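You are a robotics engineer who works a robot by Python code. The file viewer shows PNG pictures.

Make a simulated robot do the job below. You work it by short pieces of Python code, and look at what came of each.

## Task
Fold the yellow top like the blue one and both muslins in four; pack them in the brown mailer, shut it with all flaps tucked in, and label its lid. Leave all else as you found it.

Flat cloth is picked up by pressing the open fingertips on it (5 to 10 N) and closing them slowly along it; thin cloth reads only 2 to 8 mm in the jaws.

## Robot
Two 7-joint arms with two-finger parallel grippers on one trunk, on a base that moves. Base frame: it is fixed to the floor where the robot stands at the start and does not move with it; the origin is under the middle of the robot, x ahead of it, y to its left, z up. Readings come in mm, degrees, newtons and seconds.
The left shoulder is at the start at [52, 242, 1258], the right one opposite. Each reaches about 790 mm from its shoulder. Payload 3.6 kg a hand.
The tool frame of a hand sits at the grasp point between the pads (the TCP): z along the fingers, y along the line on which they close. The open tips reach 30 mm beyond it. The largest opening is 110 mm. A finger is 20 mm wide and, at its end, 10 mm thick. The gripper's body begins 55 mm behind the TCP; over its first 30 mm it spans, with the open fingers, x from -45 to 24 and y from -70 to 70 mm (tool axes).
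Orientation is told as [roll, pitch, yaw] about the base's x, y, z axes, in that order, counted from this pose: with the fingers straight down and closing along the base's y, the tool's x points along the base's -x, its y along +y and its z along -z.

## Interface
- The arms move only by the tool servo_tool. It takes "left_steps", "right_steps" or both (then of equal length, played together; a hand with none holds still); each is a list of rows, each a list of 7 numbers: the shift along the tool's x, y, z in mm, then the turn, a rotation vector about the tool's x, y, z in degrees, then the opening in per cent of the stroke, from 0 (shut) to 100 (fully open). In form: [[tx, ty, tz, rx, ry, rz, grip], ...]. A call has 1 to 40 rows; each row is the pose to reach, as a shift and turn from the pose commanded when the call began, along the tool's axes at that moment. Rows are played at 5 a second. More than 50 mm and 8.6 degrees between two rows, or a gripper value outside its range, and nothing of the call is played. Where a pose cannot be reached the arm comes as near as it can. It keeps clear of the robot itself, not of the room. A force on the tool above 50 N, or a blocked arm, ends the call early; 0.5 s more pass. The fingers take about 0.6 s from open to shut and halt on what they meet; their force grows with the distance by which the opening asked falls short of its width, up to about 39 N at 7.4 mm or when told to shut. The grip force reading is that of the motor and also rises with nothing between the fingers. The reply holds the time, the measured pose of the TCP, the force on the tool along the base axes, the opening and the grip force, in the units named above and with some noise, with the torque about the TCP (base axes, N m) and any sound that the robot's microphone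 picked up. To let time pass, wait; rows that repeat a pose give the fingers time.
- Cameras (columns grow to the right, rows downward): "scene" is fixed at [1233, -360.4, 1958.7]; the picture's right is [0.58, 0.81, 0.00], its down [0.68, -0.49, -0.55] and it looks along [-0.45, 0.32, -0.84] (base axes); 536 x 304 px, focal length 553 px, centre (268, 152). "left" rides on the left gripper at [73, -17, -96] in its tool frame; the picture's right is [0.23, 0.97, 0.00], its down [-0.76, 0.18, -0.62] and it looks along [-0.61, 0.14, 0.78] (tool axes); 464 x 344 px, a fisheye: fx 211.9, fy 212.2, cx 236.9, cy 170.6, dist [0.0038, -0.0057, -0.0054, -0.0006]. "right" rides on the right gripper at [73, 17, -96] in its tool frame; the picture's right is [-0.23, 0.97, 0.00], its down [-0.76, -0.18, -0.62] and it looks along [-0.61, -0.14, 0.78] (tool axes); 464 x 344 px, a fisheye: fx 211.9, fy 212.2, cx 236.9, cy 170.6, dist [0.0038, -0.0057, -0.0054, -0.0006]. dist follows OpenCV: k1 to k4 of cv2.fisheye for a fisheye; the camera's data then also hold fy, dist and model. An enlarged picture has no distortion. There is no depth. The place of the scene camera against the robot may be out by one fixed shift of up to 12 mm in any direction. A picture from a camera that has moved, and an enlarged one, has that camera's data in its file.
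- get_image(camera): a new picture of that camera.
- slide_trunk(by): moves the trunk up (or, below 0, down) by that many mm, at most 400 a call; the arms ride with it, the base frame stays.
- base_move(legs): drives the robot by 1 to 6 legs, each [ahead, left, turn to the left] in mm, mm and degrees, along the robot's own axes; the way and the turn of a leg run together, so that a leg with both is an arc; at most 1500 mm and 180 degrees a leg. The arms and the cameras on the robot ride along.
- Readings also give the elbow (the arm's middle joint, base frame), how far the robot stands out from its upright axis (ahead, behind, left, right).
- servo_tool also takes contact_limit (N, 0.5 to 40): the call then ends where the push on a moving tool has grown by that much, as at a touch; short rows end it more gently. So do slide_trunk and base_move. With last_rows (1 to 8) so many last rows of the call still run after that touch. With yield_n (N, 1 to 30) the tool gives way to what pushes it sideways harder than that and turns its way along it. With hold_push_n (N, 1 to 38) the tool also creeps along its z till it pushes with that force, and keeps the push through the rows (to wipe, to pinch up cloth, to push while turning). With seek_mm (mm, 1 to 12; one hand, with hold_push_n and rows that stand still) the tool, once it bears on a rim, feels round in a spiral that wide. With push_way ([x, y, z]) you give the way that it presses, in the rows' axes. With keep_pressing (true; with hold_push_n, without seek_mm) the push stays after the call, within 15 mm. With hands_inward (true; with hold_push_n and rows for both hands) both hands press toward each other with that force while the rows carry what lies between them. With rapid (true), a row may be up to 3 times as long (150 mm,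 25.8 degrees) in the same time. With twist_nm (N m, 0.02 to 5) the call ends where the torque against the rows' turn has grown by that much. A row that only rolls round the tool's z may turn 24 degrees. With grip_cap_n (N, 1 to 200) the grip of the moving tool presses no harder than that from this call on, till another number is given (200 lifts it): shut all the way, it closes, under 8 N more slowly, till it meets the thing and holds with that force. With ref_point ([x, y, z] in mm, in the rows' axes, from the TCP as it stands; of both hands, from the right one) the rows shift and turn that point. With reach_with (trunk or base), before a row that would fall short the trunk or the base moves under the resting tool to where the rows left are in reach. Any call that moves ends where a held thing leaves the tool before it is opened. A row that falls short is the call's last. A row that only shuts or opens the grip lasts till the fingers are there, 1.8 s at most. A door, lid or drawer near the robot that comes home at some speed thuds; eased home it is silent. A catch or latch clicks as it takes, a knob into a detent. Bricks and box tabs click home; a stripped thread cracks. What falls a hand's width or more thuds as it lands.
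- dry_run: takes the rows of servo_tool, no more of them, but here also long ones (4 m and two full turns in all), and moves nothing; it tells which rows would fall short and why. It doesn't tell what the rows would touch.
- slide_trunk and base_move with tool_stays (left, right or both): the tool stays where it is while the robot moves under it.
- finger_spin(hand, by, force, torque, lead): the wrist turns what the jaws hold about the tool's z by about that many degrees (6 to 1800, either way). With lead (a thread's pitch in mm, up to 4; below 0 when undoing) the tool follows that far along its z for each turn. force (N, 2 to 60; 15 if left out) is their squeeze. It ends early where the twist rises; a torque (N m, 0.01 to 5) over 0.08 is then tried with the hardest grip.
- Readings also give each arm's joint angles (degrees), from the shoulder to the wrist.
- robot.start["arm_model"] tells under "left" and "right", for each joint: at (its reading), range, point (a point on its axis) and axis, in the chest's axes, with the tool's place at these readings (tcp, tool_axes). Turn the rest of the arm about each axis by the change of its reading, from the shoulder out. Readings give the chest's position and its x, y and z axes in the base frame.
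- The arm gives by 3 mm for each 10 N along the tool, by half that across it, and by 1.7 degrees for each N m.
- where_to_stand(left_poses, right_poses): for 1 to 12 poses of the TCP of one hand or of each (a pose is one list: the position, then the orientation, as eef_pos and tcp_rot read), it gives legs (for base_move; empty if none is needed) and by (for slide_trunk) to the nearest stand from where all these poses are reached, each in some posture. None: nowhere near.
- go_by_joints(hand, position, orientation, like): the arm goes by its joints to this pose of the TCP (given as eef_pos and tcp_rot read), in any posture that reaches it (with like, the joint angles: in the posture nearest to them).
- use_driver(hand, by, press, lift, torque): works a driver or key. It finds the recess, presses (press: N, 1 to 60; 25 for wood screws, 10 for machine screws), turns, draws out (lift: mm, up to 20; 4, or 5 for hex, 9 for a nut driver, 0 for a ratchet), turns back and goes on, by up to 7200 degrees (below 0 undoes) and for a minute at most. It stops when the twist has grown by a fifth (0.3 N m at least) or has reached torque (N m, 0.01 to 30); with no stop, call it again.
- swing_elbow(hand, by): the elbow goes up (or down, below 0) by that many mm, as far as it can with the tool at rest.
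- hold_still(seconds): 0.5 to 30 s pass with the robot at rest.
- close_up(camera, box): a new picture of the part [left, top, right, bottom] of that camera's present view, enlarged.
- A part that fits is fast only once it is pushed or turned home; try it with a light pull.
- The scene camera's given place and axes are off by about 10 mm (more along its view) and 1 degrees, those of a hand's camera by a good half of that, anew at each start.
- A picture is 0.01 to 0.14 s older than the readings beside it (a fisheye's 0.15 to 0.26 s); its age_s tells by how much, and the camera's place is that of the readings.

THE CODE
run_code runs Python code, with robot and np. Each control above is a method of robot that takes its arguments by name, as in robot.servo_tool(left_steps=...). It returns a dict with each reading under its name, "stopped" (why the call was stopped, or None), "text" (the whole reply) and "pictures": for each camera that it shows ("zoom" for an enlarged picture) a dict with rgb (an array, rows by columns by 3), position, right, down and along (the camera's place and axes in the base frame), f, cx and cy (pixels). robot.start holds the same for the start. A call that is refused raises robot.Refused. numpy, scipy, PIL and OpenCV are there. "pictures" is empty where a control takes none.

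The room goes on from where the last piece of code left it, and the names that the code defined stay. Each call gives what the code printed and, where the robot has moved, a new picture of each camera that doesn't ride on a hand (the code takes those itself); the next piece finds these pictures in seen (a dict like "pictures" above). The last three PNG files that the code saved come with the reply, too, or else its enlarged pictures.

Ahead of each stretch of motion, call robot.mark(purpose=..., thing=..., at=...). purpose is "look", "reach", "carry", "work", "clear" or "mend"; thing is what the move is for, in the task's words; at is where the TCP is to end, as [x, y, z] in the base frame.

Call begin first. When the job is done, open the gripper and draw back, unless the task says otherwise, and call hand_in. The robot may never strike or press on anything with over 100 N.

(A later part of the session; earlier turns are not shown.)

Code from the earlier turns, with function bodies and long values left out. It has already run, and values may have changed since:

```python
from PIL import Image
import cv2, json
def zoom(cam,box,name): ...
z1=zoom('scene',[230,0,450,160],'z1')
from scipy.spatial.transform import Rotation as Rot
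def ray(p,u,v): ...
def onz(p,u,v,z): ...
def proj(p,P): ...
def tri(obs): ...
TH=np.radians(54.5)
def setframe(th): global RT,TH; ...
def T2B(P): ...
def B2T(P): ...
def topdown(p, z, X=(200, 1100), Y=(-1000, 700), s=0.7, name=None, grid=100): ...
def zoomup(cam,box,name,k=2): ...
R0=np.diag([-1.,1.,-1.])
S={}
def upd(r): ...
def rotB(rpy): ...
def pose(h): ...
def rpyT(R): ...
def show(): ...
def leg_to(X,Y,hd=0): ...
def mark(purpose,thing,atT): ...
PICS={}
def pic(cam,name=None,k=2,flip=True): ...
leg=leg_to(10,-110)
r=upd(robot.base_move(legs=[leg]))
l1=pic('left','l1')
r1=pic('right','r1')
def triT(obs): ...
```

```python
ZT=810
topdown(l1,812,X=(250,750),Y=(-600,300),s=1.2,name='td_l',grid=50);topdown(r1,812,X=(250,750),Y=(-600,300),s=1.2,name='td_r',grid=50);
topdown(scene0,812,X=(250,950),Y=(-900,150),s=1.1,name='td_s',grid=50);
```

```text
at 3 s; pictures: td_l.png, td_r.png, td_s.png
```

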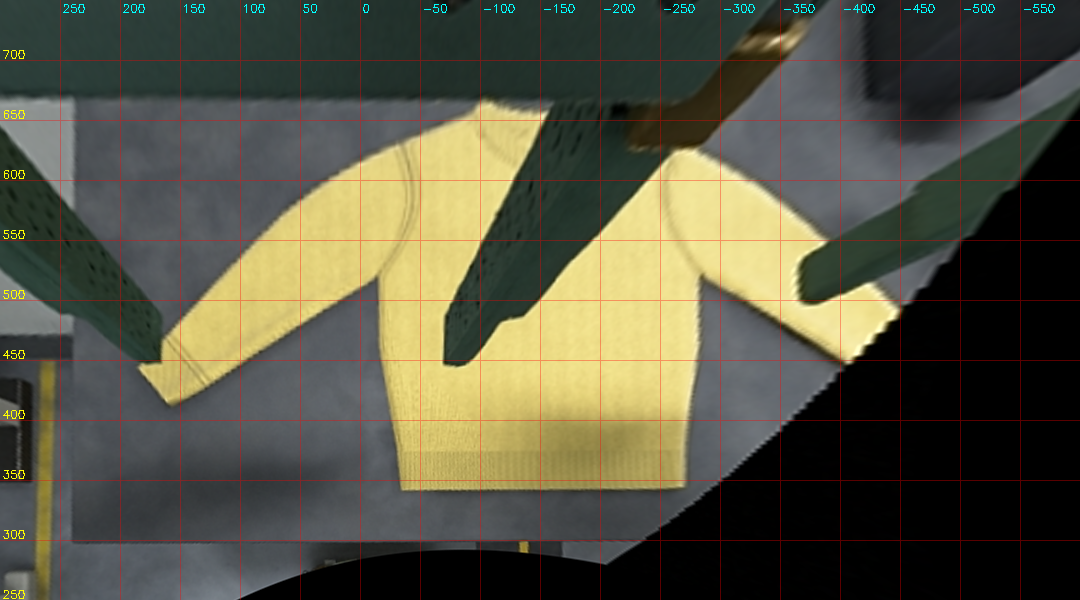

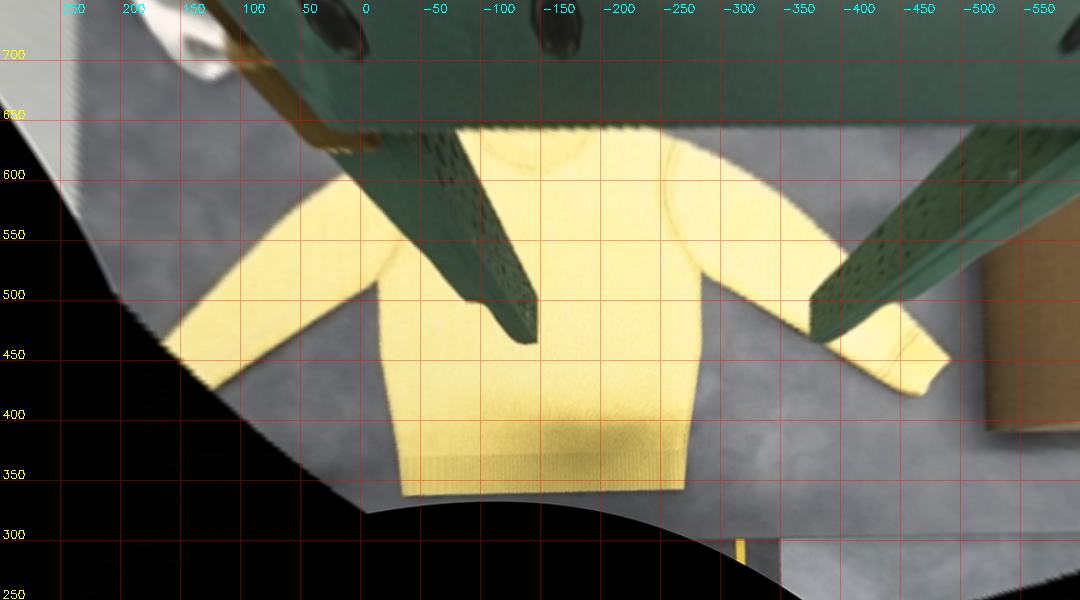

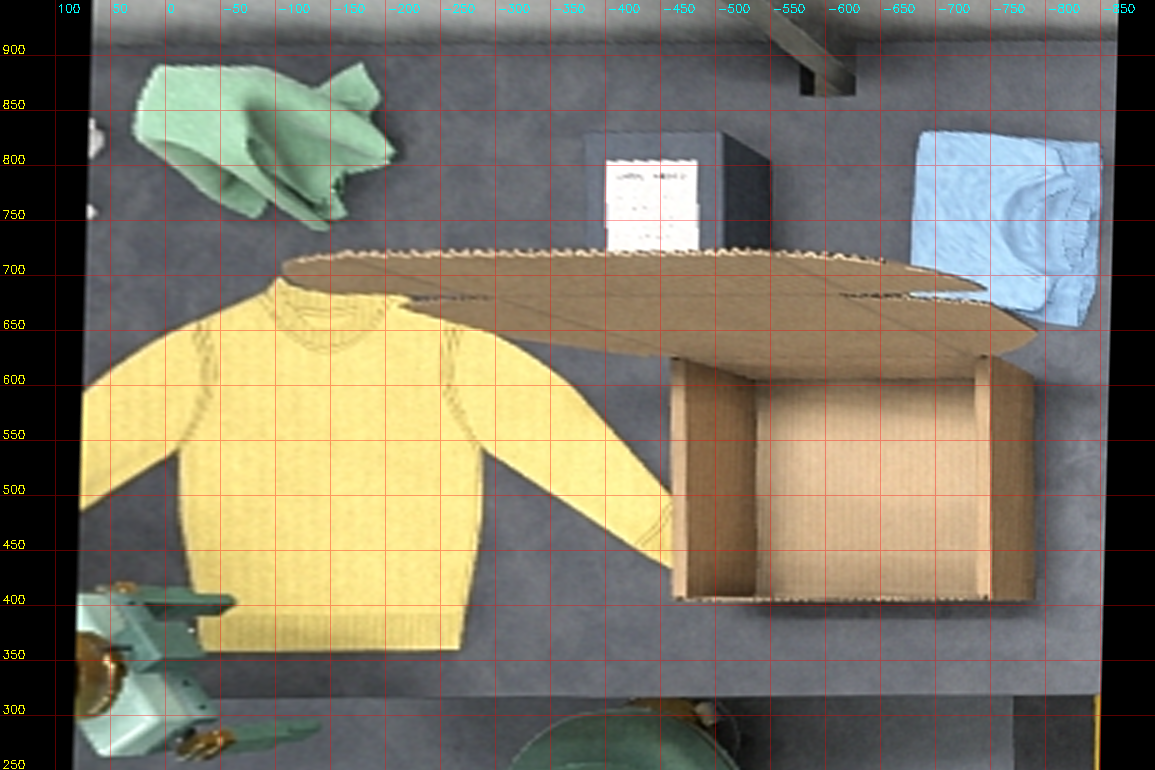

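```python
sz=zoom('scene',[60,0,280,240],'tmp')
def overlay(p,polys,name,k=2,col=(255,0,0)):
    im=np.ascontiguousarray(np.array(Image.fromarray(p['rgb']).resize((p['rgb'].shape[1]*k,p['rgb'].shape[0]*k),Image.LANCZOS)))
    for i,P in enumerate(polys):
        P=np.atleast_2d(np.array(P,float))
        if len(P)==1:
            uv=(proj(p,T2B(P))[0]+0.5)*k-0.5; cv2.circle(im,(int(uv[0]),int(uv[1])),3,col,1); continue
        Q=np.concatenate([np.linspace(P[j],P[j+1],8) for j in range(len(P)-1)])
        uv=((proj(p,T2B(Q))+0.5)*k-0.5)
        cv2.polylines(im,[np.round(uv*8).astype(np.int32)],False,col,1,cv2.LINE_AA,3)
    Image.fromarray(im).save(name+'.png')
def circ(c,r,z): 
    t=np.linspace(0,2*np.pi,40); return np.stack([c[0]+r*np.cos(t),c[1]+r*np.sin(t),0*t+z],1)
c=(13+18,-111)
overlay(sz,[circ(c,120,800),circ(c,120,600),circ(c,120,1000),[[c[0],c[1],0],[c[0],c[1],1200]]],'ov',k=3)
def PB(p,rpy): 
    R=RT@Rot.from_euler('xyz',rpy,degrees=True).as_matrix()
    return [float(x) for x in T2B(p)]+[float(x) for x in Rot.from_matrix(R).as_euler('xyz',degrees=True)]
r=robot.where_to_stand(left_poses=[PB([622,-44,840],[0,0,-90]),PB([700,-44,1170],[0,0,-90]),PB([360,-44,840],[0,0,-90])],right_poses=[PB([622,-254,840],[0,0,90]),PB([700,-254,1170],[0,0,90]),PB([360,-254,840],[0,0,90])])
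print(r['text'])
```

```text
legs: [[150.0, 0.0, 0.0]]
by: 0.0
at 3 s; pictures: scene, tmp.png, ov.png
```

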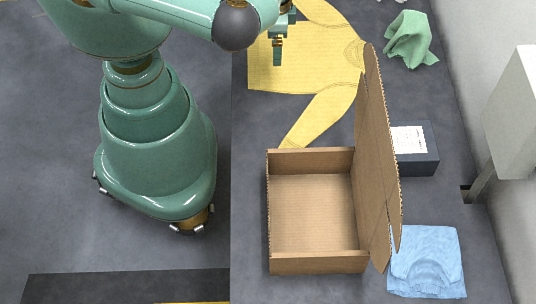

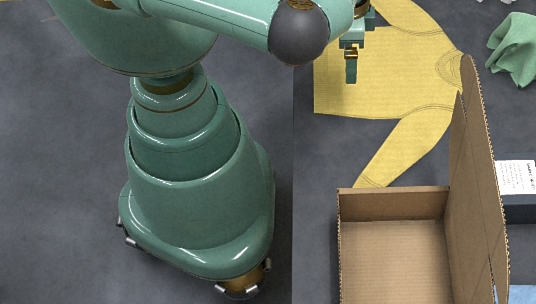

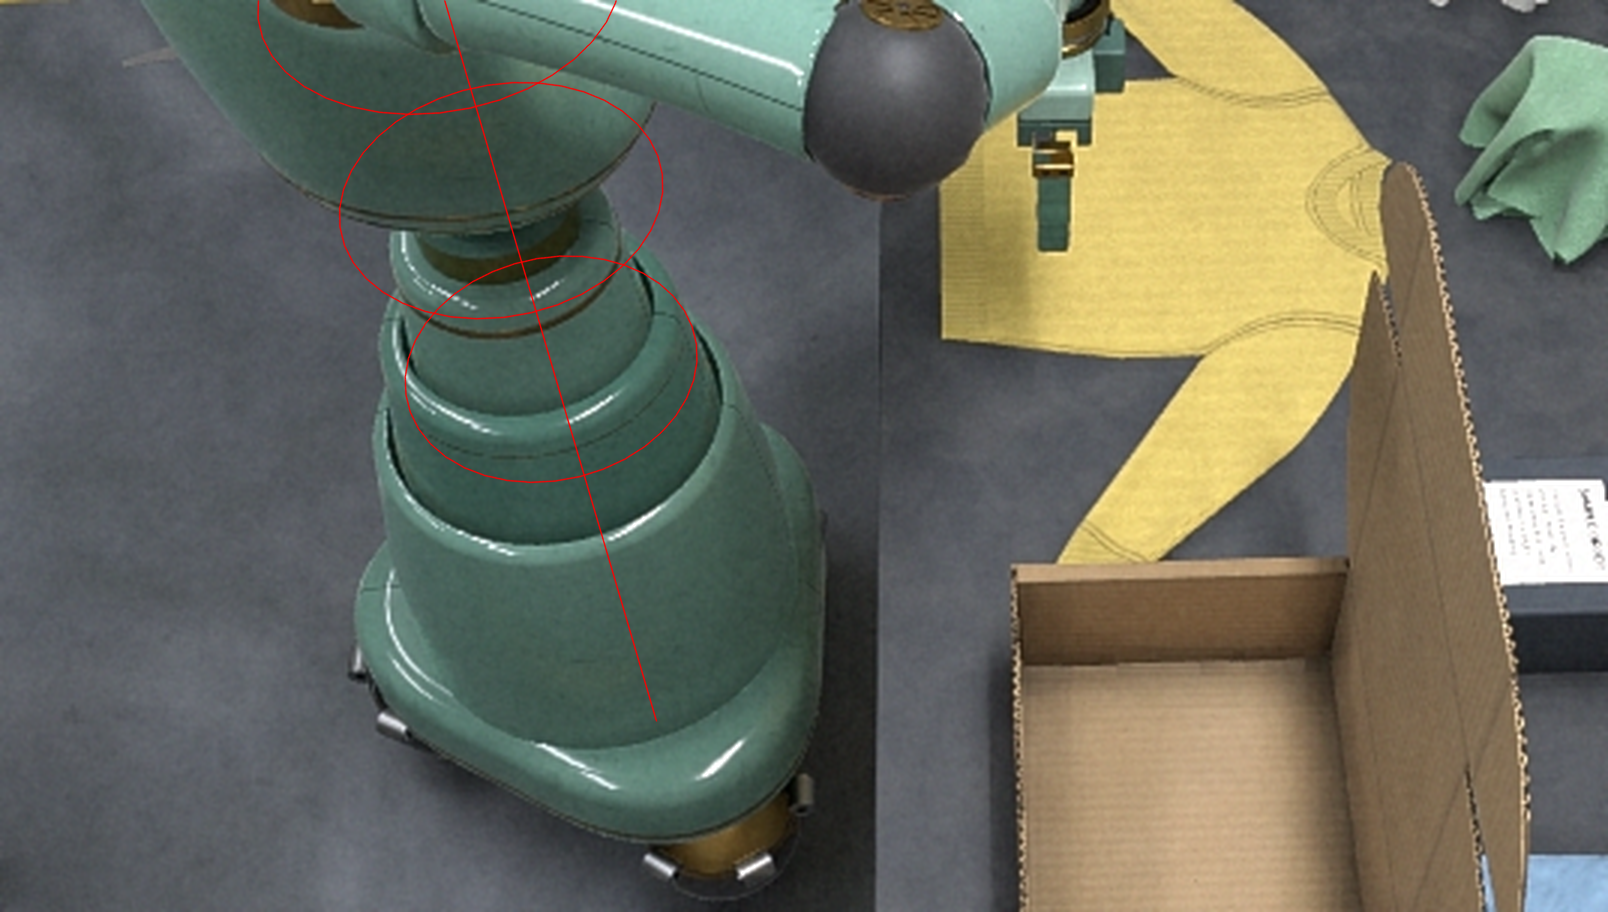

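```python
from scipy.spatial.transform import Slerp
from scipy.interpolate import PchipInterpolator
def RotT(o):
    o=np.asarray(o,float)
    return o if o.shape==(3,3) else Rot.from_euler('xyz',o,degrees=True).as_matrix()@R0
def OR(yaw,tilt=0,tdir=0):
    "fingers down, turned by yaw, then leaned so that the fingers point toward compass tdir (table frame) by tilt"
    ax=np.array([np.sin(np.radians(tdir)),-np.cos(np.radians(tdir)),0])
    return Rot.from_rotvec(ax*np.radians(tilt)).as_matrix()@Rot.from_euler('z',yaw,degrees=True).as_matrix()@R0
def TIP(p,R,d=30): return np.asarray(p,float)-RotT(R)[:,2]*d   # TCP for finger tips at p
GR={'left':100.,'right':100.}
def rel(h,p,R,g):
    p0,Rc=pose(h); t=Rc.T@(np.asarray(p,float)-p0); rv=Rot.from_matrix(Rc.T@RotT(R)).as_rotvec(degrees=True)
    return [float(x) for x in t]+[float(x) for x in rv]+[float(np.clip(g,0,100))]
def pct(mm): return mm/110*100
def dry(L=None,R=None,shift=(0,0,0)):
    kw={}
    for h,W in(('left',L),('right',R)):
        if W: kw[h+'_steps']=[rel(h,np.array(w[0],float)-np.array(shift),w[1],w[2] if len(w)>2 else GR[h]) for w in W]
    r=robot.dry_run(**kw); print(r['text']); return r
def plan(L=None,R=None,v=40,w=7.5,smooth=True,ease=True):
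    "waypoints (p,R,grip) per hand -> lists of absolute rows"
    H={h:W for h,W in(('left',L),('right',R)) if W}
    n=len(next(iter(H.values()))); D={}
    for h,W in H.items():
        assert len(W)==n
        p0,Rc=pose(h); g=[GR[h]]
        for x in W: g.append(x[2] if len(x)>2 and x[2] is not None else g[-1])
        D[h]=(np.array([p0]+[np.array(x[0],float) for x in W]),Rot.from_matrix(np.array([Rc]+[RotT(x[1]) for x in W])),np.array(g,float))
    vs=np.broadcast_to(np.array(v,float),(n,))
    seg=np.zeros(n)
    for h,(P,Q,G) in D.items():
        seg=np.maximum(seg,np.linalg.norm(np.diff(P,axis=0),axis=1)/vs)
        seg=np.maximum(seg,np.degrees((Q[:-1].inv()*Q[1:]).magnitude())/w)
    seg=np.maximum(seg,0.3); t=np.r_[0,np.cumsum(seg)]; N=max(1,int(np.ceil(t[-1])))
    while True:
        ts=np.linspace(0,t[-1],N+1)
        if ease and N>=3:
            wt=np.ones(N+1); wt[0]=wt[-1]=0.5; ts=np.r_[0,np.cumsum(wt)]/wt.sum()*t[-1]
        ts=np.clip(ts,0,t[-1]); out={}; ok=True
        for h,(P,Q,G) in D.items():
            pp=PchipInterpolator(t,P)(ts) if smooth and n>1 else np.stack([np.interp(ts,t,P[:,i]) for i in range(3)],1)
            qq=Slerp(t,Q)(ts); gg=np.interp(ts,t,G)
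            if np.linalg.norm(np.diff(pp,axis=0),axis=1).max()>48.5 or np.degrees((qq[:-1].inv()*qq[1:]).magnitude()).max()>8.3: ok=False
            out[h]=[(pp[i],qq[i].as_matrix(),gg[i]) for i in range(1,len(ts))]
        if ok: return out
        N+=1
def play(out,quiet=False,**kw):
    n=len(next(iter(out.values()))); k=int(np.ceil(n/40)); m=int(np.ceil(n/k))
    for i in range(0,n,m):
        st={h+'_steps':[rel(h,*x) for x in W[i:i+m]] for h,W in out.items()}
        r=upd(robot.servo_tool(**st,**kw))
        for h,W in out.items(): GR[h]=float(W[min(i+m,n)-1][2])
        extra=[l for l in r['text'].split('\n') if not l.split(':')[0] in KEYS]
        if extra: print('!!',extra)
        if r['stopped']: break
    if not quiet: show()
    return r
KEYS=set(robot.start.keys())
def go(L=None,R=None,v=40,w=7.5,smooth=True,ease=True,**kw): return play(plan(L,R,v,w,smooth,ease),**kw)
cy=-149
Lw=[([622,cy+105,900],OR(-90)),([622,cy+105,840],OR(-90)),([660,cy+105,1170],OR(-90)),([690,cy+105,1150],OR(-90)),([520,cy+105,1000],OR(-90)),([380,cy+105,845],OR(-90))]
Rw=[([622,cy-105,900],OR(90)),([622,cy-105,840],OR(90)),([660,cy-105,1170],OR(90)),([690,cy-105,1150],OR(90)),([520,cy-105,1000],OR(90)),([380,cy-105,845],OR(90))]
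dry(Lw,Rw,shift=(90,-40,0));
Lw=[(p,OR(90)) for p,_ in Lw]; Rw=[(p,OR(-90)) for p,_ in Rw]
dry(Lw,Rw,shift=(90,-40,0));
```

```text
left hand would fall short: row 1, 2, 3, 4, 5, 6 (row 1: joint 7 at its end (1 is at the shoulder); short by 77.0 mm and 43.0 degrees; another posture of the arm reaches the last pose; with reach_with the robot looks for a place from which the rows are in reach)
right hand would fall short: row 1, 2, 3, 4, 5, 6 (row 1: joint 7 at its end (1 is at the shoulder); short by 64.0 mm and 46.0 degrees; another posture of the arm reaches the last pose; with reach_with the robot looks for a place from which the rows are in reach)
every row is in reach
at 3 s; pictures: scene
```

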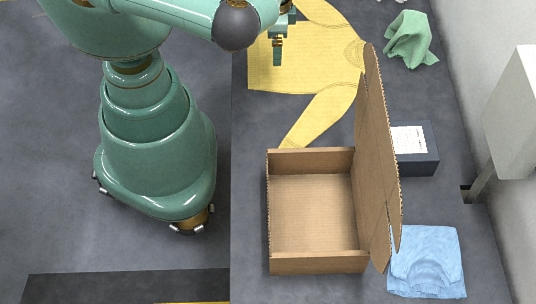

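```python
cy=-149
mark('reach','yellow top',[622,cy+112,930])
r=upd(robot.base_move(legs=[leg_to(100,-150)])); show()
r=go(L=[([620,cy+112,935],OR(90),pct(36))],R=[([620,cy-112,935],OR(-90),pct(36))])
l2=pic('left','l2'); r2=pic('right','r2')
print(S['left_joint angles'],S['right_joint angles'])
```

```text
left [476.6   1.8 970.3] [-0.3  0.7  0.2] F [ 0.1  0.1 -0.2] open 110.0 gf 0.0
right [ 515.3 -271.2  962.6] [ 0.2 -0.1  0.6] F [ 0.2 -0.2 -0.1] open 110.0 gf 0.0
base [  97. -151.] 0.4 chest [ 131. -149. 1260.] stop None t 4.8
!! ["left joints allow a turn about the tool's z of: [110.0, -250.0]", "right joints allow a turn about the tool's z of: [250.0, -120.0]"]
left [619.6 -36.6 935. ] [ 0.1 -0.1 90. ] F [ 0.3 -0.2 -0.2] open 35.8 gf 0.1
right [ 619.7 -261.   935.1] [ -0.1   0.2 -90.1] F [ 0.2 -0.2  0.5] open 36.1 gf 0.1
base [  96. -151.] 0.4 chest [ 130. -149. 1260.] stop None t 8.1
[80.8, 21.7, -92.2, 77.0, -130.3, 95.6, -62.5] [85.6, 22.2, -100.0, 77.8, -122.0, 89.0, -58.6]
at 8 s; pictures: scene, l2.png, r2.png
```

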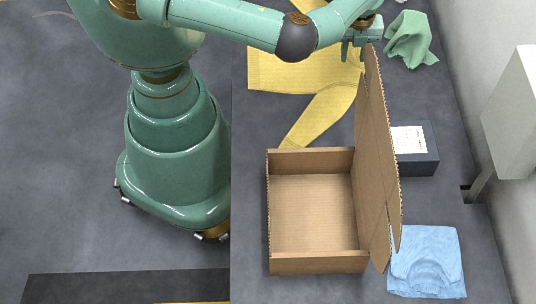

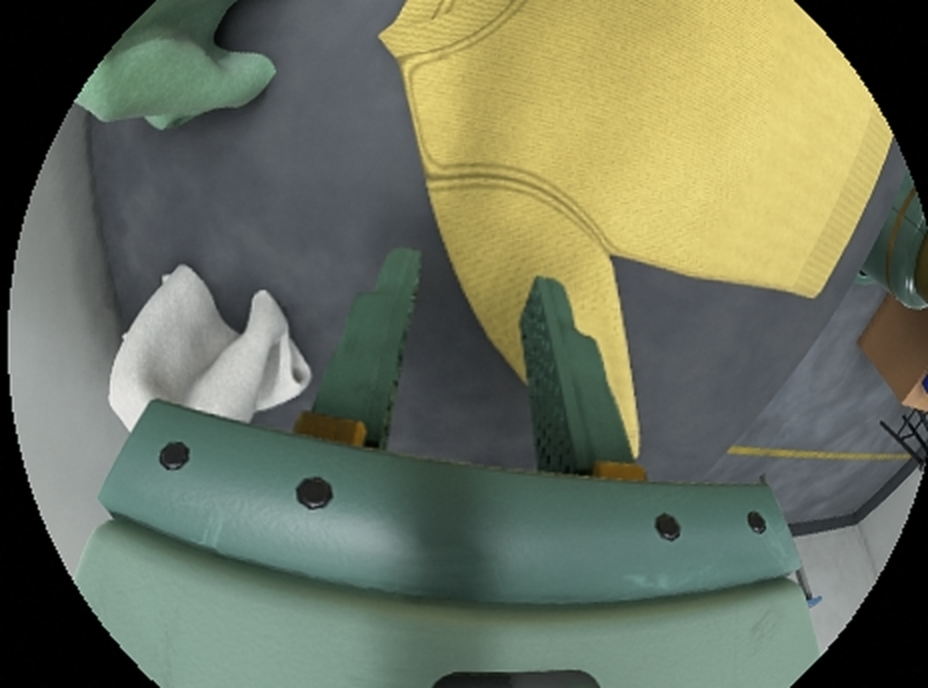

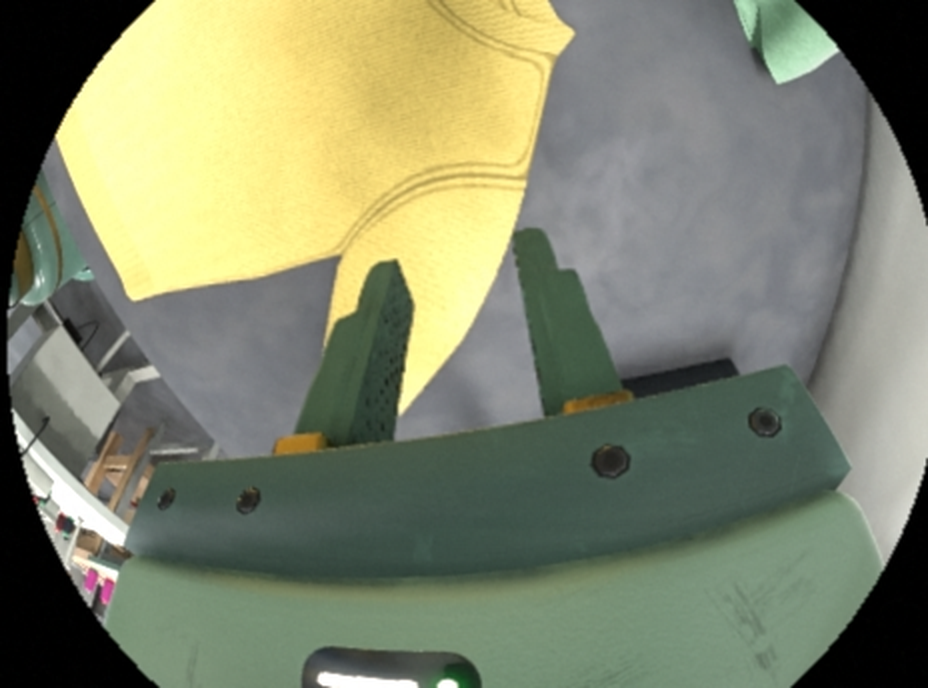

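```python
def onT(p,u,v,z=812,k=2): return B2T(onz(p,(u+0.5)/k-0.5,(v+0.5)/k-0.5,z)).round(1)
print('L neck',onT(l2,379,37),'shoulder',onT(l2,427,184),'pit',onT(l2,611,255),'hem',onT(l2,815,297))
print('R neck',onT(r2,575,33),'shoulder',onT(r2,526,184),'pit',onT(r2,342,254),'hem',onT(r2,133,300))
def fingers(h,op=None):
    p,R=pose(h); o=(S[h+'_opening'] if op is None else op)/2; out=[]
    for s in(1,-1):
        out.append(np.array([[10,s*o,-20],[10,s*o,30],[-10,s*o,30],[-10,s*(o+10),30],[10,s*(o+10),30],[10,s*o,30]])@R.T+p)
    return out
overlay(l2,fingers('left'),'ovl',k=3); overlay(r2,fingers('right'),'ovr',k=3)
```

```text
L neck [ 683.2 -110.9  812. ] shoulder [644.9 -37.8 812. ] pit [532.4 -21.8 812. ] hem [349.1 -42.5 812. ]
R neck [ 687.5 -184.1  812. ] shoulder [ 648.2 -259.5  812. ] pit [ 536.2 -274.9  812. ] hem [ 347.  -255.8  812. ]
at 8 s; pictures: ovl.png, ovr.png
```

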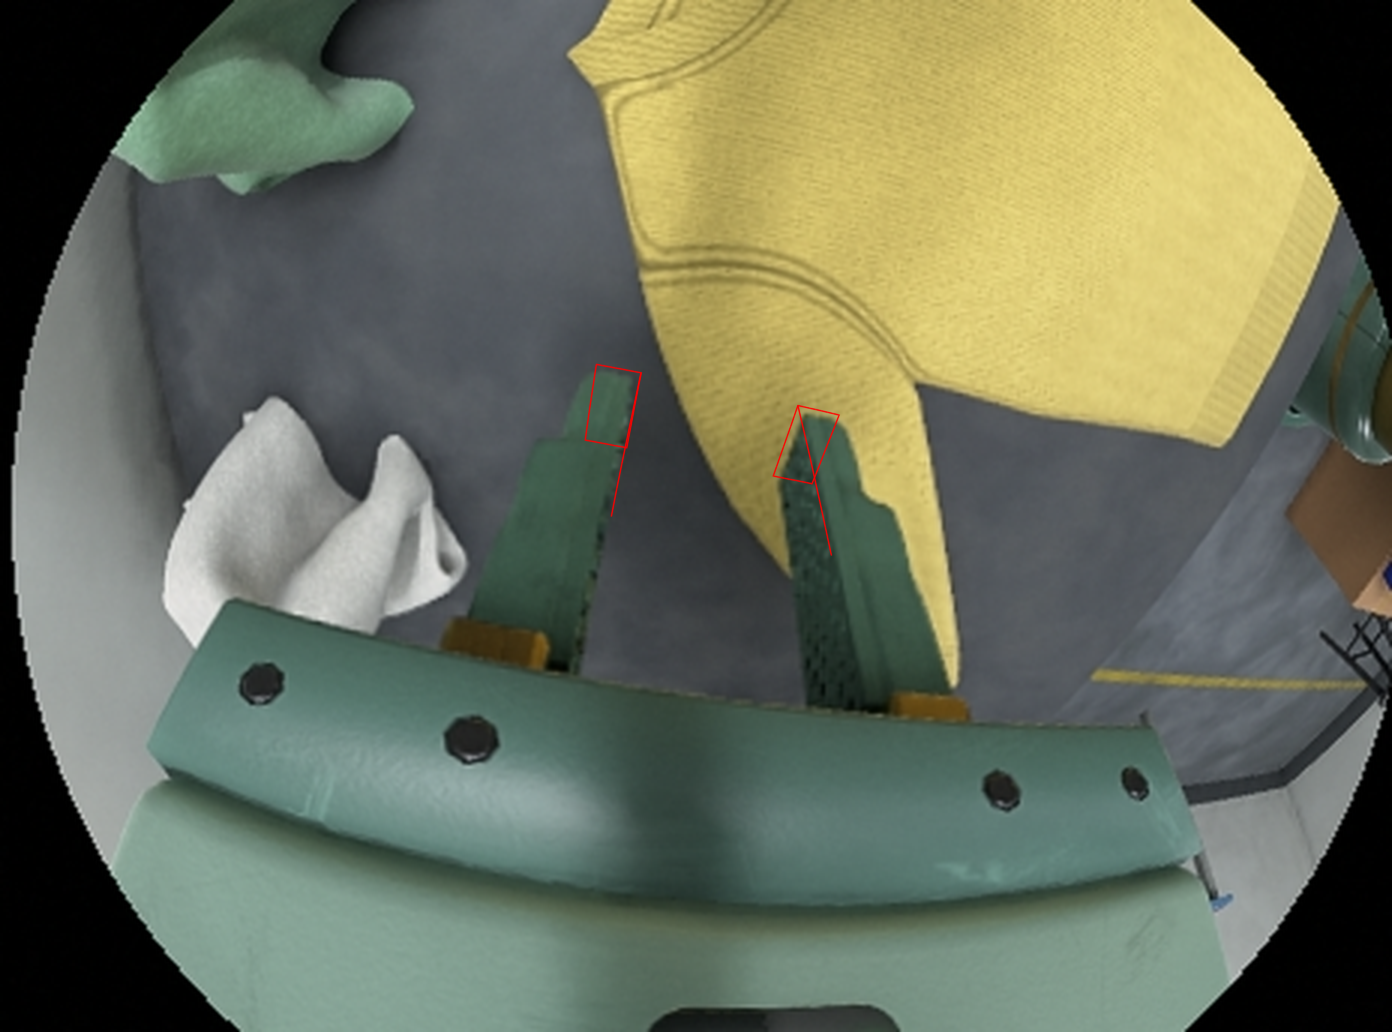

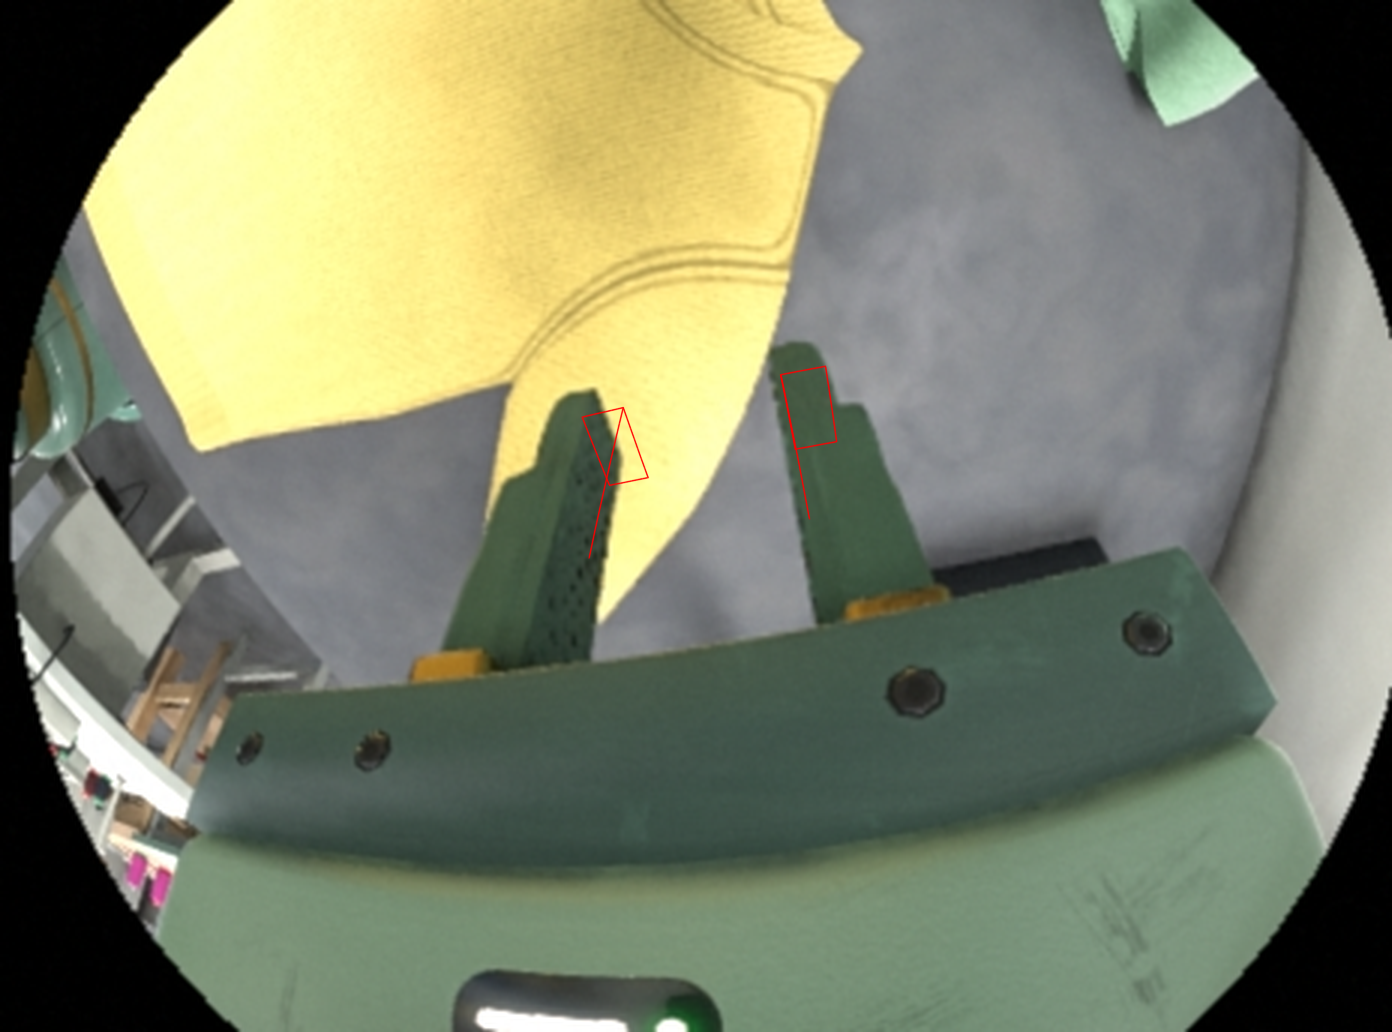

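```python
from scipy.optimize import least_squares
CAMT={'left':(np.array([73,-17,-96.]),), 'right':(np.array([73,17,-96.]),)}
def camR(p): return np.stack([p['right'],p['down'],p['along']],1)
def corr(p,c):
    "c: 3 shift (camera axes), 3 rotvec deg (camera axes)"
    Rm=camR(p); q=dict(p); q['position']=np.array(p['position'])+Rm@c[:3]
    R2=Rm@Rot.from_rotvec(c[3:],degrees=True).as_matrix(); q['right'],q['down'],q['along']=R2.T; return q
# nominal camera in tool frame
def toolcam(h,p):
    pB=np.array(S[h+'_eef_pos']); RB=rotB(S[h+'_tcp_rot']); q={k:v for k,v in p.items()}
    q['position']=RB.T@(p['position']-pB)
    for k in('right','down','along'): q[k]=RB.T@p[k]
    return q
TC={'left':toolcam('left',l2),'right':toolcam('right',r2)}
print(TC['left']['position'],TC['right']['position'])
OBS=[('left',left0,2,dict(hemR=(443,221),hemL=(723,9),pitR=(577,386),pitL=(834,205),neckL=(796,368))),
('left',l1,2,dict(hemR=(94,95),hemL=(377,84),pitL=(378,334),pitR=(107,285))),
('right',r1,2,dict(hemR=(385,62),hemL=(765,14),pitL=(784,258),pitR=(445,324))),
('right',right0,2,dict(hemR=(827,128),pitR=(898,251))),
('left',l2,2,dict(neckL=(379,37),shL=(427,184),pitL=(611,255),hemL=(815,297))),
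('right',r2,2,dict(neckR=(575,33),shR=(526,184),pitR=(342,254),hemR=(133,300))),
('scene',z1,1,dict(hemR=(93,170),hemL=(92,50),pitR=(224,177),pitL=(213,39),neckL=(319,82),shL=(285,44)))]
FT=[('left',(10,-18,29),(421,250)),('left',(10,18,29),(535,277)),('left',(10,-55,29),(308,232)),('left',(10,55,29),(634,300)),
('right',(10,-18,29),(399,261)),('right',(10,18,29),(514,229)),('right',(10,-55,29),(303,286)),('right',(10,55,29),(628,211))]
SCR=[((172,454),(765,421)),((311,492),(612,460)),((665,526),(250,500)),((755,522),(167,498))]
names=sorted({n for o in OBS for n in o[3]})
init={n:next(onz(o[1],*(np.array(o[3][n])/o[2]),812) for o in OBS if n in o[3]) for n in names}
def px(uv,k): return (np.array(uv,float)+0.5)/k-0.5
def resid(x,zfix=None):
    C={'left':x[0:6],'right':x[6:12],'scene':x[12:18]}; z=x[18]; L={n:np.r_[x[19+2*i:21+2*i],z] for i,n in enumerate(names)}
    o=19+2*len(names); D=x[o:o+3*len(OBS)].reshape(-1,3); o+=3*len(OBS); sc=x[o:o+6]
    r=[x[0:3]/5,x[3:6]/0.6,x[6:9]/5,x[9:12]/0.6,x[12:15]/12,x[15:18]/1,D.ravel()/2]
    for i,(c,p,k,ob) in enumerate(OBS):
        q=corr(p,C[c]); 
        for n,uv in ob.items(): r.append((proj(q,L[n]+D[i])-px(uv,k))/0.8)
    for c,P,uv in FT: r.append((proj(corr(TC[c],C[c]),P)-px(uv,2))/1.0)
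    ys=[-sc[0],-sc[1],sc[1],sc[0]]
    for y,(a,b) in zip(ys,SCR):
        r.append((proj(corr(TC['left'],C['left']),[sc[2],y,sc[3]])-px(a,2))/1.5); r.append((proj(corr(TC['right'],C['right']),[sc[2],-y,sc[3]])-px(b,2))/1.5)
    r.append(sc[4:6])
    if zfix: r.append([(z-zfix)/1.0])
    return np.concatenate(r)
x0=np.r_[np.zeros(18),812,np.concatenate([init[n][:2] for n in names]),np.zeros(3*len(OBS)),50,25,22,-60,0,0]
sol=least_squares(resid,x0,loss='soft_l1'); x=sol.x
print(sol.cost, x[:18].reshape(3,6).round(2), x[18], x[-6:])
for i,n in enumerate(names): print(n,B2T(np.r_[x[19+2*i:21+2*i],x[18]]).round(1))
print(np.round(resid(x)[39:],1))
```

```text
[ 72.54775425 -16.67369096 -95.55601175] [ 73.21040761  17.39548911 -95.57553649]
31.54545772943299 [[ 0.71 -3.94  7.13 -0.75 -0.08 -0.15]
 [ 3.55  1.64  9.62 -0.65 -0.28  0.64]
 [ 0.51  0.53  9.56 -0.16 -0.46 -0.34]] 802.2539509754902 [ 45.78175243  25.20563386  23.08365596 -62.21746639   0.
   0.        ]
hemL [346.9 -33.4 802.3]
hemR [ 349.1 -269.   802.3]
neckL [ 684.9 -102.9  802.3]
neckR [ 688.2 -197.7  802.3]
pitL [531.4 -12.4 802.3]
pitR [ 532.5 -288.2  802.3]
shL [645.1 -28.1 802.3]
shR [ 647.5 -273.9  802.3]
[ 0.4  0.8 -0.3 -1.3  0.9 -0.5  0.6  1.5 -1.1  0.2  0.4 -1.6 -0.1 -0.2
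 -0.4  0.8  0.4  1.1  0.3 -0.7 -0.2  0.7 -0.1 -0.6 -1.1  0.1 -0.8  0.5
  0.8 -0.5 -0.6 -0.3  0.6  0.7 -0.   0.1 -0.6 -0.  -0.   0.  -0.  -0.
 -0.7  0.2  4.1  0.1  0.2 -0.6  0.4  0.2  0.2  1.5 -1.3 -0.3 -1.3 -2.3
  1.9  1.2  0.5  0.6 -0.6 -1.3 -0.3 -0.3  0.1 -0.7  0.8 -1.  -0.6  2.2
 -0.6 -0.1  0.7  0.4 -0.1  0.2  0.5  0.2  0.2 -0.  -0.1  0.   0.2  0.1
 -0.3 -0.4 -0.5 -0.1  0.3 -0.2  0.   0. ]
at 8 s; pictures: none, as the robot has not moved
```

```python
cy=-151
mark('reach','yellow top',[626,cy+110,835])
r=go(L=[([626,cy+110,852],OR(90),pct(36))],R=[([626,cy-110,852],OR(-90),pct(36))],v=30)
def still(hs,n,g=None):
    return {h+'_steps':[[0,0,0,0,0,0,float(GR[h] if g is None else g)]]*n for h in hs}
r=upd(robot.servo_tool(**still(['left','right'],8),hold_push_n=7)); print(r['text']); show()
l3=pic('left','l3'); r3=pic('right','r3')
```

```text
!! ["left joints allow a turn about the tool's z of: [110.0, -250.0]", "right joints allow a turn about the tool's z of: [250.0, -110.0]"]
left [625.7 -41.4 852.2] [-0.2  0.  90. ] F [-0.2 -0.3  0. ] open 35.8 gf 0.0
right [ 625.6 -260.5  852.1] [  0.3  -0.2 -90.1] F [-0.2 -0.2  0.5] open 36.1 gf 0.0
base [  96. -151.] 0.4 chest [ 130. -149. 1260.] stop None t 9.9
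time: 11.9
left_eef_pos: [383.8, 495.2, 831.6]
left_tcp_rot: [-0.1, 0.0, 146.0]
left_force: [0.3, -0.1, 0.1]
left_mean force: [0.12, 0.03, -0.14]
left_moment: [0.02, 0.04, 0.0]
left_opening: 35.8
left_grip_force: 0.1
left_joint angles: [69.6, 14.5, -91.7, 60.4, -132.7, 84.2, -65.2]
left_elbow: [119.0, 434.9, 1124.1]
right_eef_pos: [565.9, 372.8, 835.2]
right_tcp_rot: [0.2, -0.2, -34.1]
right_force: [0.4, -0.2, 2.5]
right_mean force: [0.35, -0.02, 0.7]
right_moment: [-0.06, 0.05, 0.01]
right_opening: 36.1
right_grip_force: 0.1
right_joint angles: [74.8, 15.7, -101.2, 62.4, -123.3, 78.6, -60.9]
right_elbow: [615.1, 114.0, 1144.9]
left joints allow a turn about the tool's z of: [110.0, -250.0]
right joints allow a turn about the tool's z of: [250.0, -110.0]
trunk travel left (down, up): [-373.0, 390.0]
robot x, y, heading: [178.7, -4.3, 56.4]
stands out: [590.0, 320.0, 360.0, 370.0]
chest position: [196.0, 24.8, 1259.6]
chest axes: [[0.553, 0.8282, -0.0903], [-0.8316, 0.5553, -0.0001], [0.05, 0.0751, 0.9959]]
left [625.2 -41.3 831.6] [-0.1  0.  90. ] F [ 0.1 -0.3  0.1] open 35.8 gf 0.1
right [ 625.5 -260.7  835.2] [  0.2  -0.2 -90.1] F [ 0.1 -0.4  2.5] open 36.1 gf 0.1
base [  96. -151.] 0.4 chest [ 130. -149. 1260.] stop None t 11.9
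at 12 s; pictures: scene, l3.png, r3.png
```

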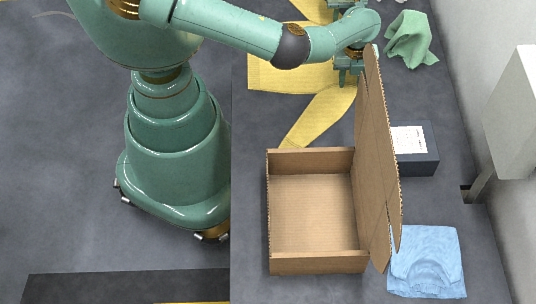

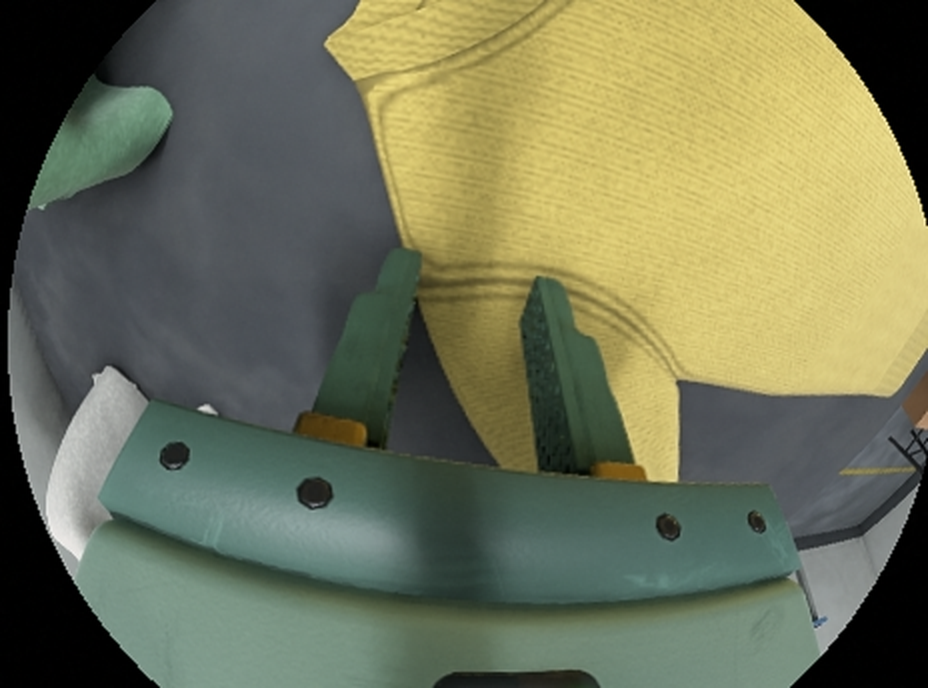

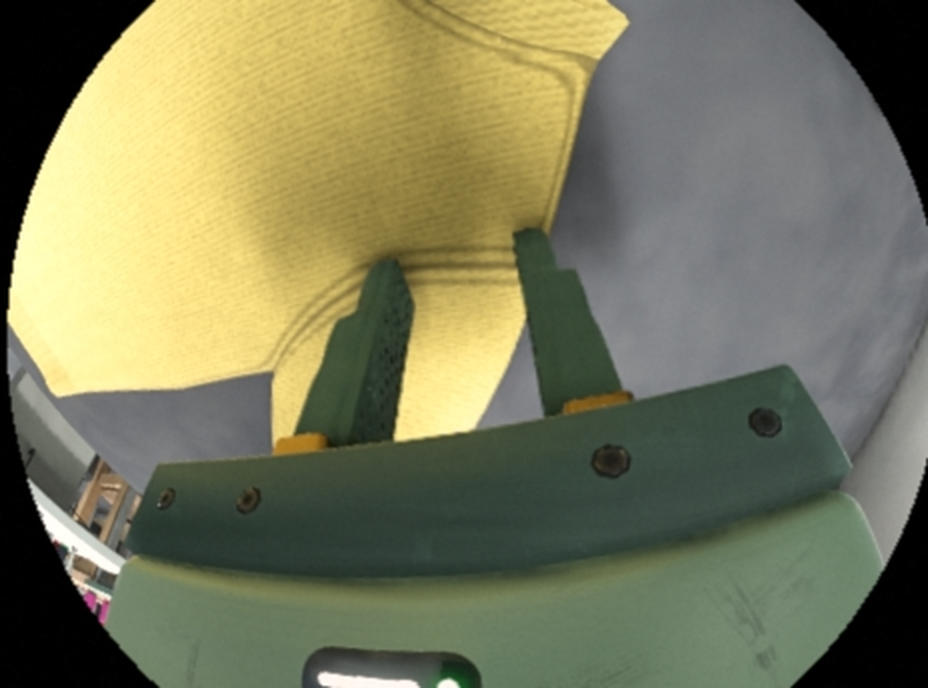

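```python
def pinch(hs,force=7,wait=5,n=9):
    st={}
    for h in hs:
        g0=GR[h]; gs=[g0]*wait+list(np.linspace(g0,0,n+1)[1:])+[0]
        st[h+'_steps']=[[0,0,0,0,0,0,float(g)] for g in gs]
    r=upd(robot.servo_tool(**st,hold_push_n=force))
    for h in hs: GR[h]=0.
    extra=[l for l in r['text'].split('\n') if not l.split(':')[0] in KEYS]
    if extra: print('!!',extra)
    show(); return r
KEYS|={"left joints allow a turn about the tool's z of","right joints allow a turn about the tool's z of"}
r=pinch(['left','right'],wait=6)
l4=pic('left','l4'); r4=pic('right','r4')
```

```text
!! ['left_mean force: [-0.51, -0.5, 6.48]', 'right_mean force: [-0.1, -0.32, 6.58]', 'stopped in row 14 (right hand): the held thing left the tool; the commanded pose is now the measured one']
left [625.3 -42.2 829.8] [ 0.   0.3 90.1] F [ 0.2 -0.6  1.3] open 5.0 gf 4.5
right [ 625.6 -260.6  835.5] [  0.2   0.2 -89.9] F [0.2 0.1 2.1] open 4.2 gf 5.0
base [  96. -151.] 0.4 chest [ 130. -149. 1260.] stop stopped in row 14 (right hand): the held thing left the tool; the commanded pose is now the measured one t 16.8
at 17 s; pictures: scene, l4.png, r4.png
```

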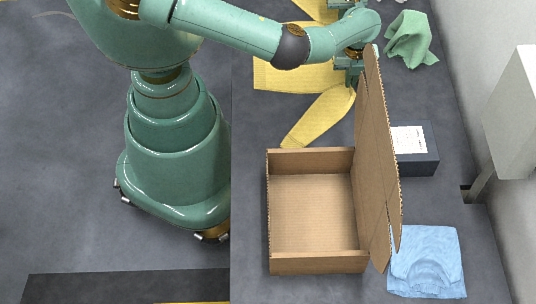

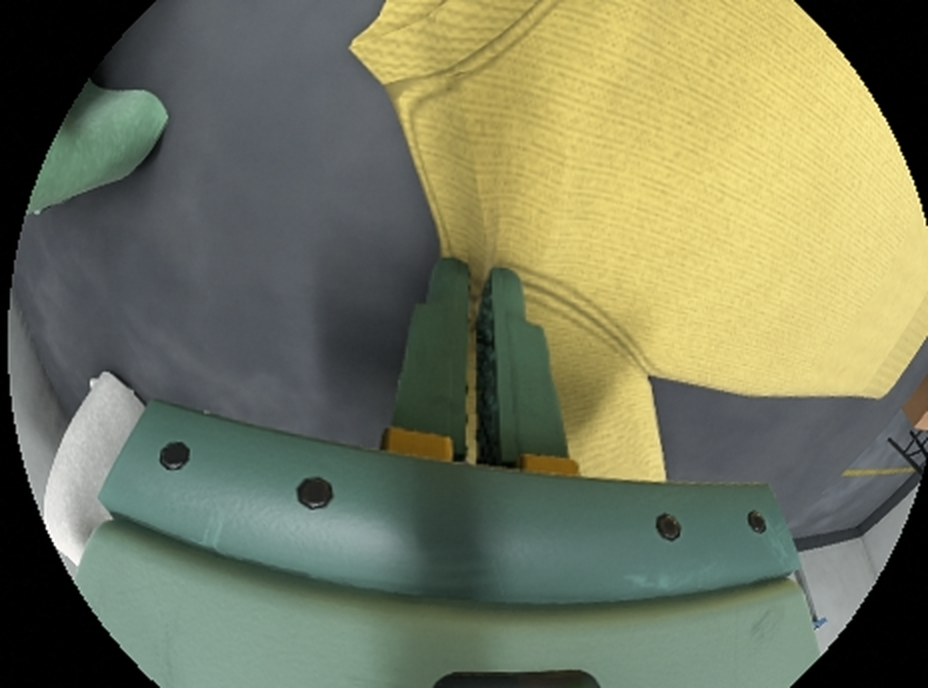

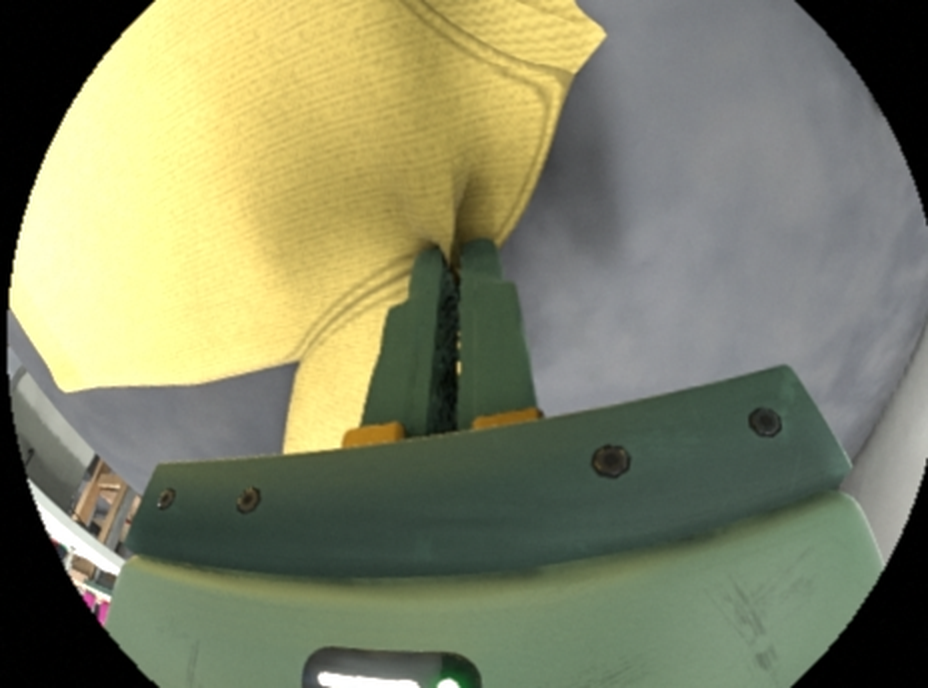

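```python
r=upd(robot.servo_tool(**still(['left','right'],2,0))); show()
mark('work','yellow top',[640,cy+108,930])
r=go(L=[([632,cy+108,920],OR(90),0)],R=[([632,cy-108,924],OR(-90),0)],v=25)
l5=pic('left','l5'); r5=pic('right','r5')
```

```text
left [625.4 -42.2 829.7] [ 0.   0.3 90.1] F [ 0.  -0.6  2. ] open 5.0 gf 4.8
right [ 625.7 -260.6  835.3] [  0.2   0.2 -89.9] F [0.2 0.1 2.8] open 4.2 gf 4.4
base [  96. -151.] 0.4 chest [ 130. -149. 1260.] stop None t 22.1
left [633.  -43.3 919.1] [-0.2 -0.2 90. ] F [-0.1 -0.4  0. ] open 5.0 gf 4.5
right [ 632.6 -259.   923.3] [  0.2   0.1 -89.9] F [0.2 0.  0.1] open 4.2 gf 4.4
base [  96. -151.] 0.4 chest [ 130. -149. 1260.] stop None t 23.7
at 24 s; pictures: scene, l5.png, r5.png
```

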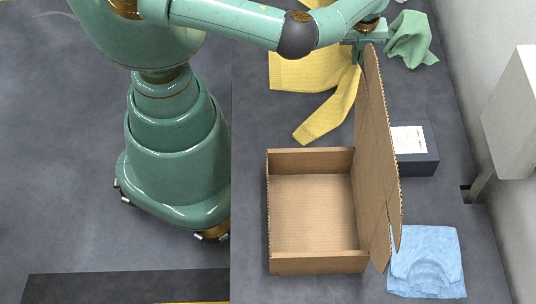

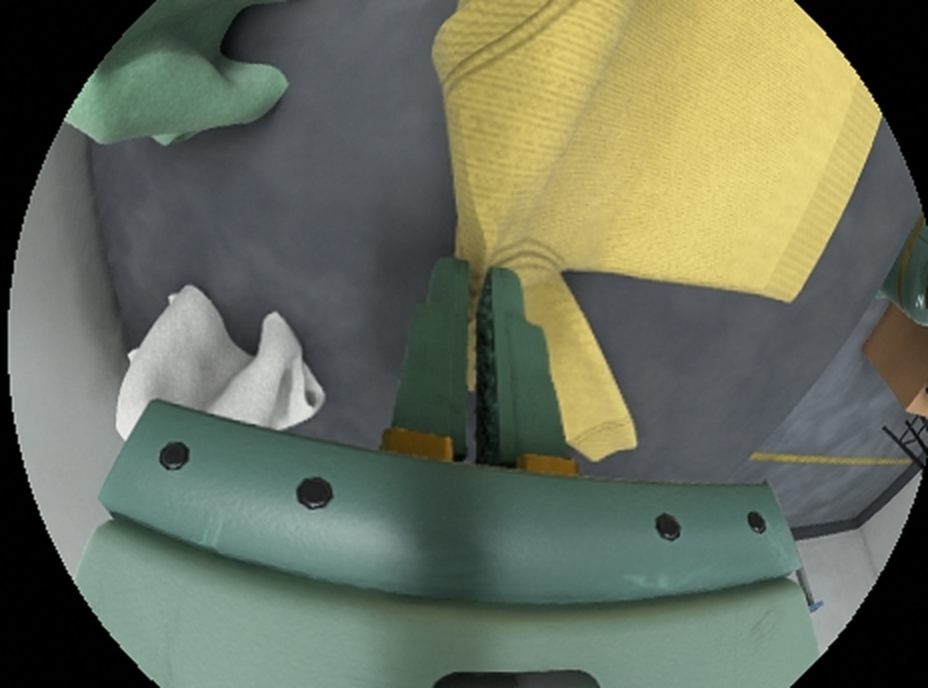

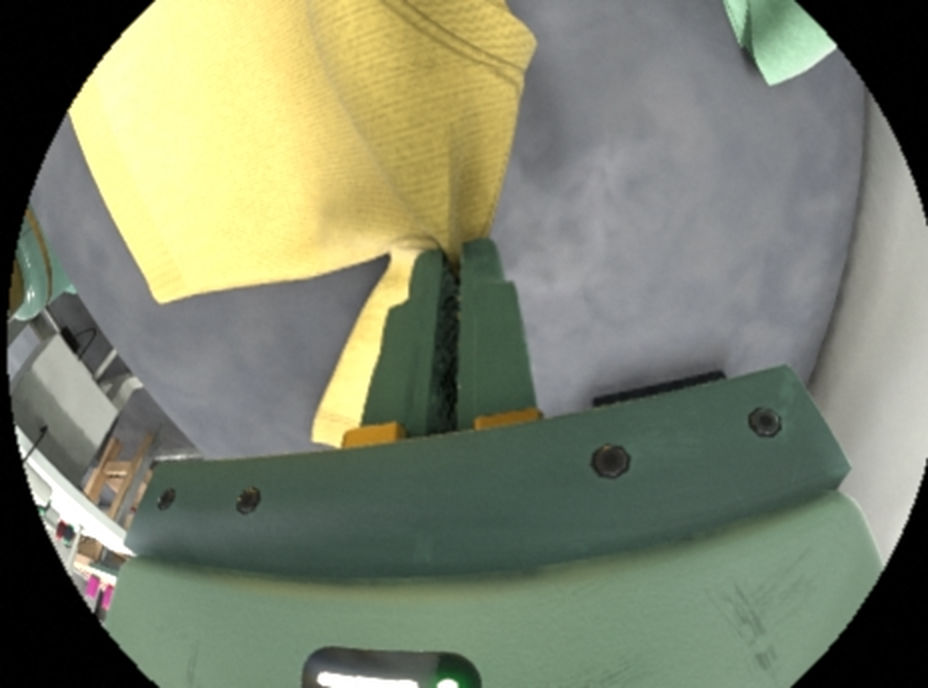

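```python
def two(X,z,half=108,c=None,yl=90,yr=-90,tilt=0,g=0):
    c=cy if c is None else c
    return ([X,c+half,z-2],OR(yl,tilt),g),([X,c-half,z+2],OR(yr,tilt),g)
def go2(ws,**kw): return go(L=[w[0] for w in ws],R=[w[1] for w in ws],**kw)
mark('work','yellow top',[695,cy+108,1135])
ws=[two(655,1060),two(695,1135,tilt=8)]
dry([w[0] for w in ws],[w[1] for w in ws])
r=go2(ws,v=25)
l6=pic('left','l6'); r6=pic('right','r6'); zoomup('scene',[220,0,440,125],'zs');
```

```text
every row is in reach
left [ 695.1  -43.3 1132.4] [-7.9  0.  89.8] F [ 0.2 -0.2 -0.2] open 5.0 gf 4.2
right [ 695.9 -258.9 1136.3] [  7.7  -0.2 -90.3] F [-0.2  0.1  0. ] open 4.2 gf 4.3
base [  96. -151.] 0.4 chest [ 131. -149. 1260.] stop None t 26.8
at 28 s; pictures: scene, l6.png, r6.png, zs.png
```

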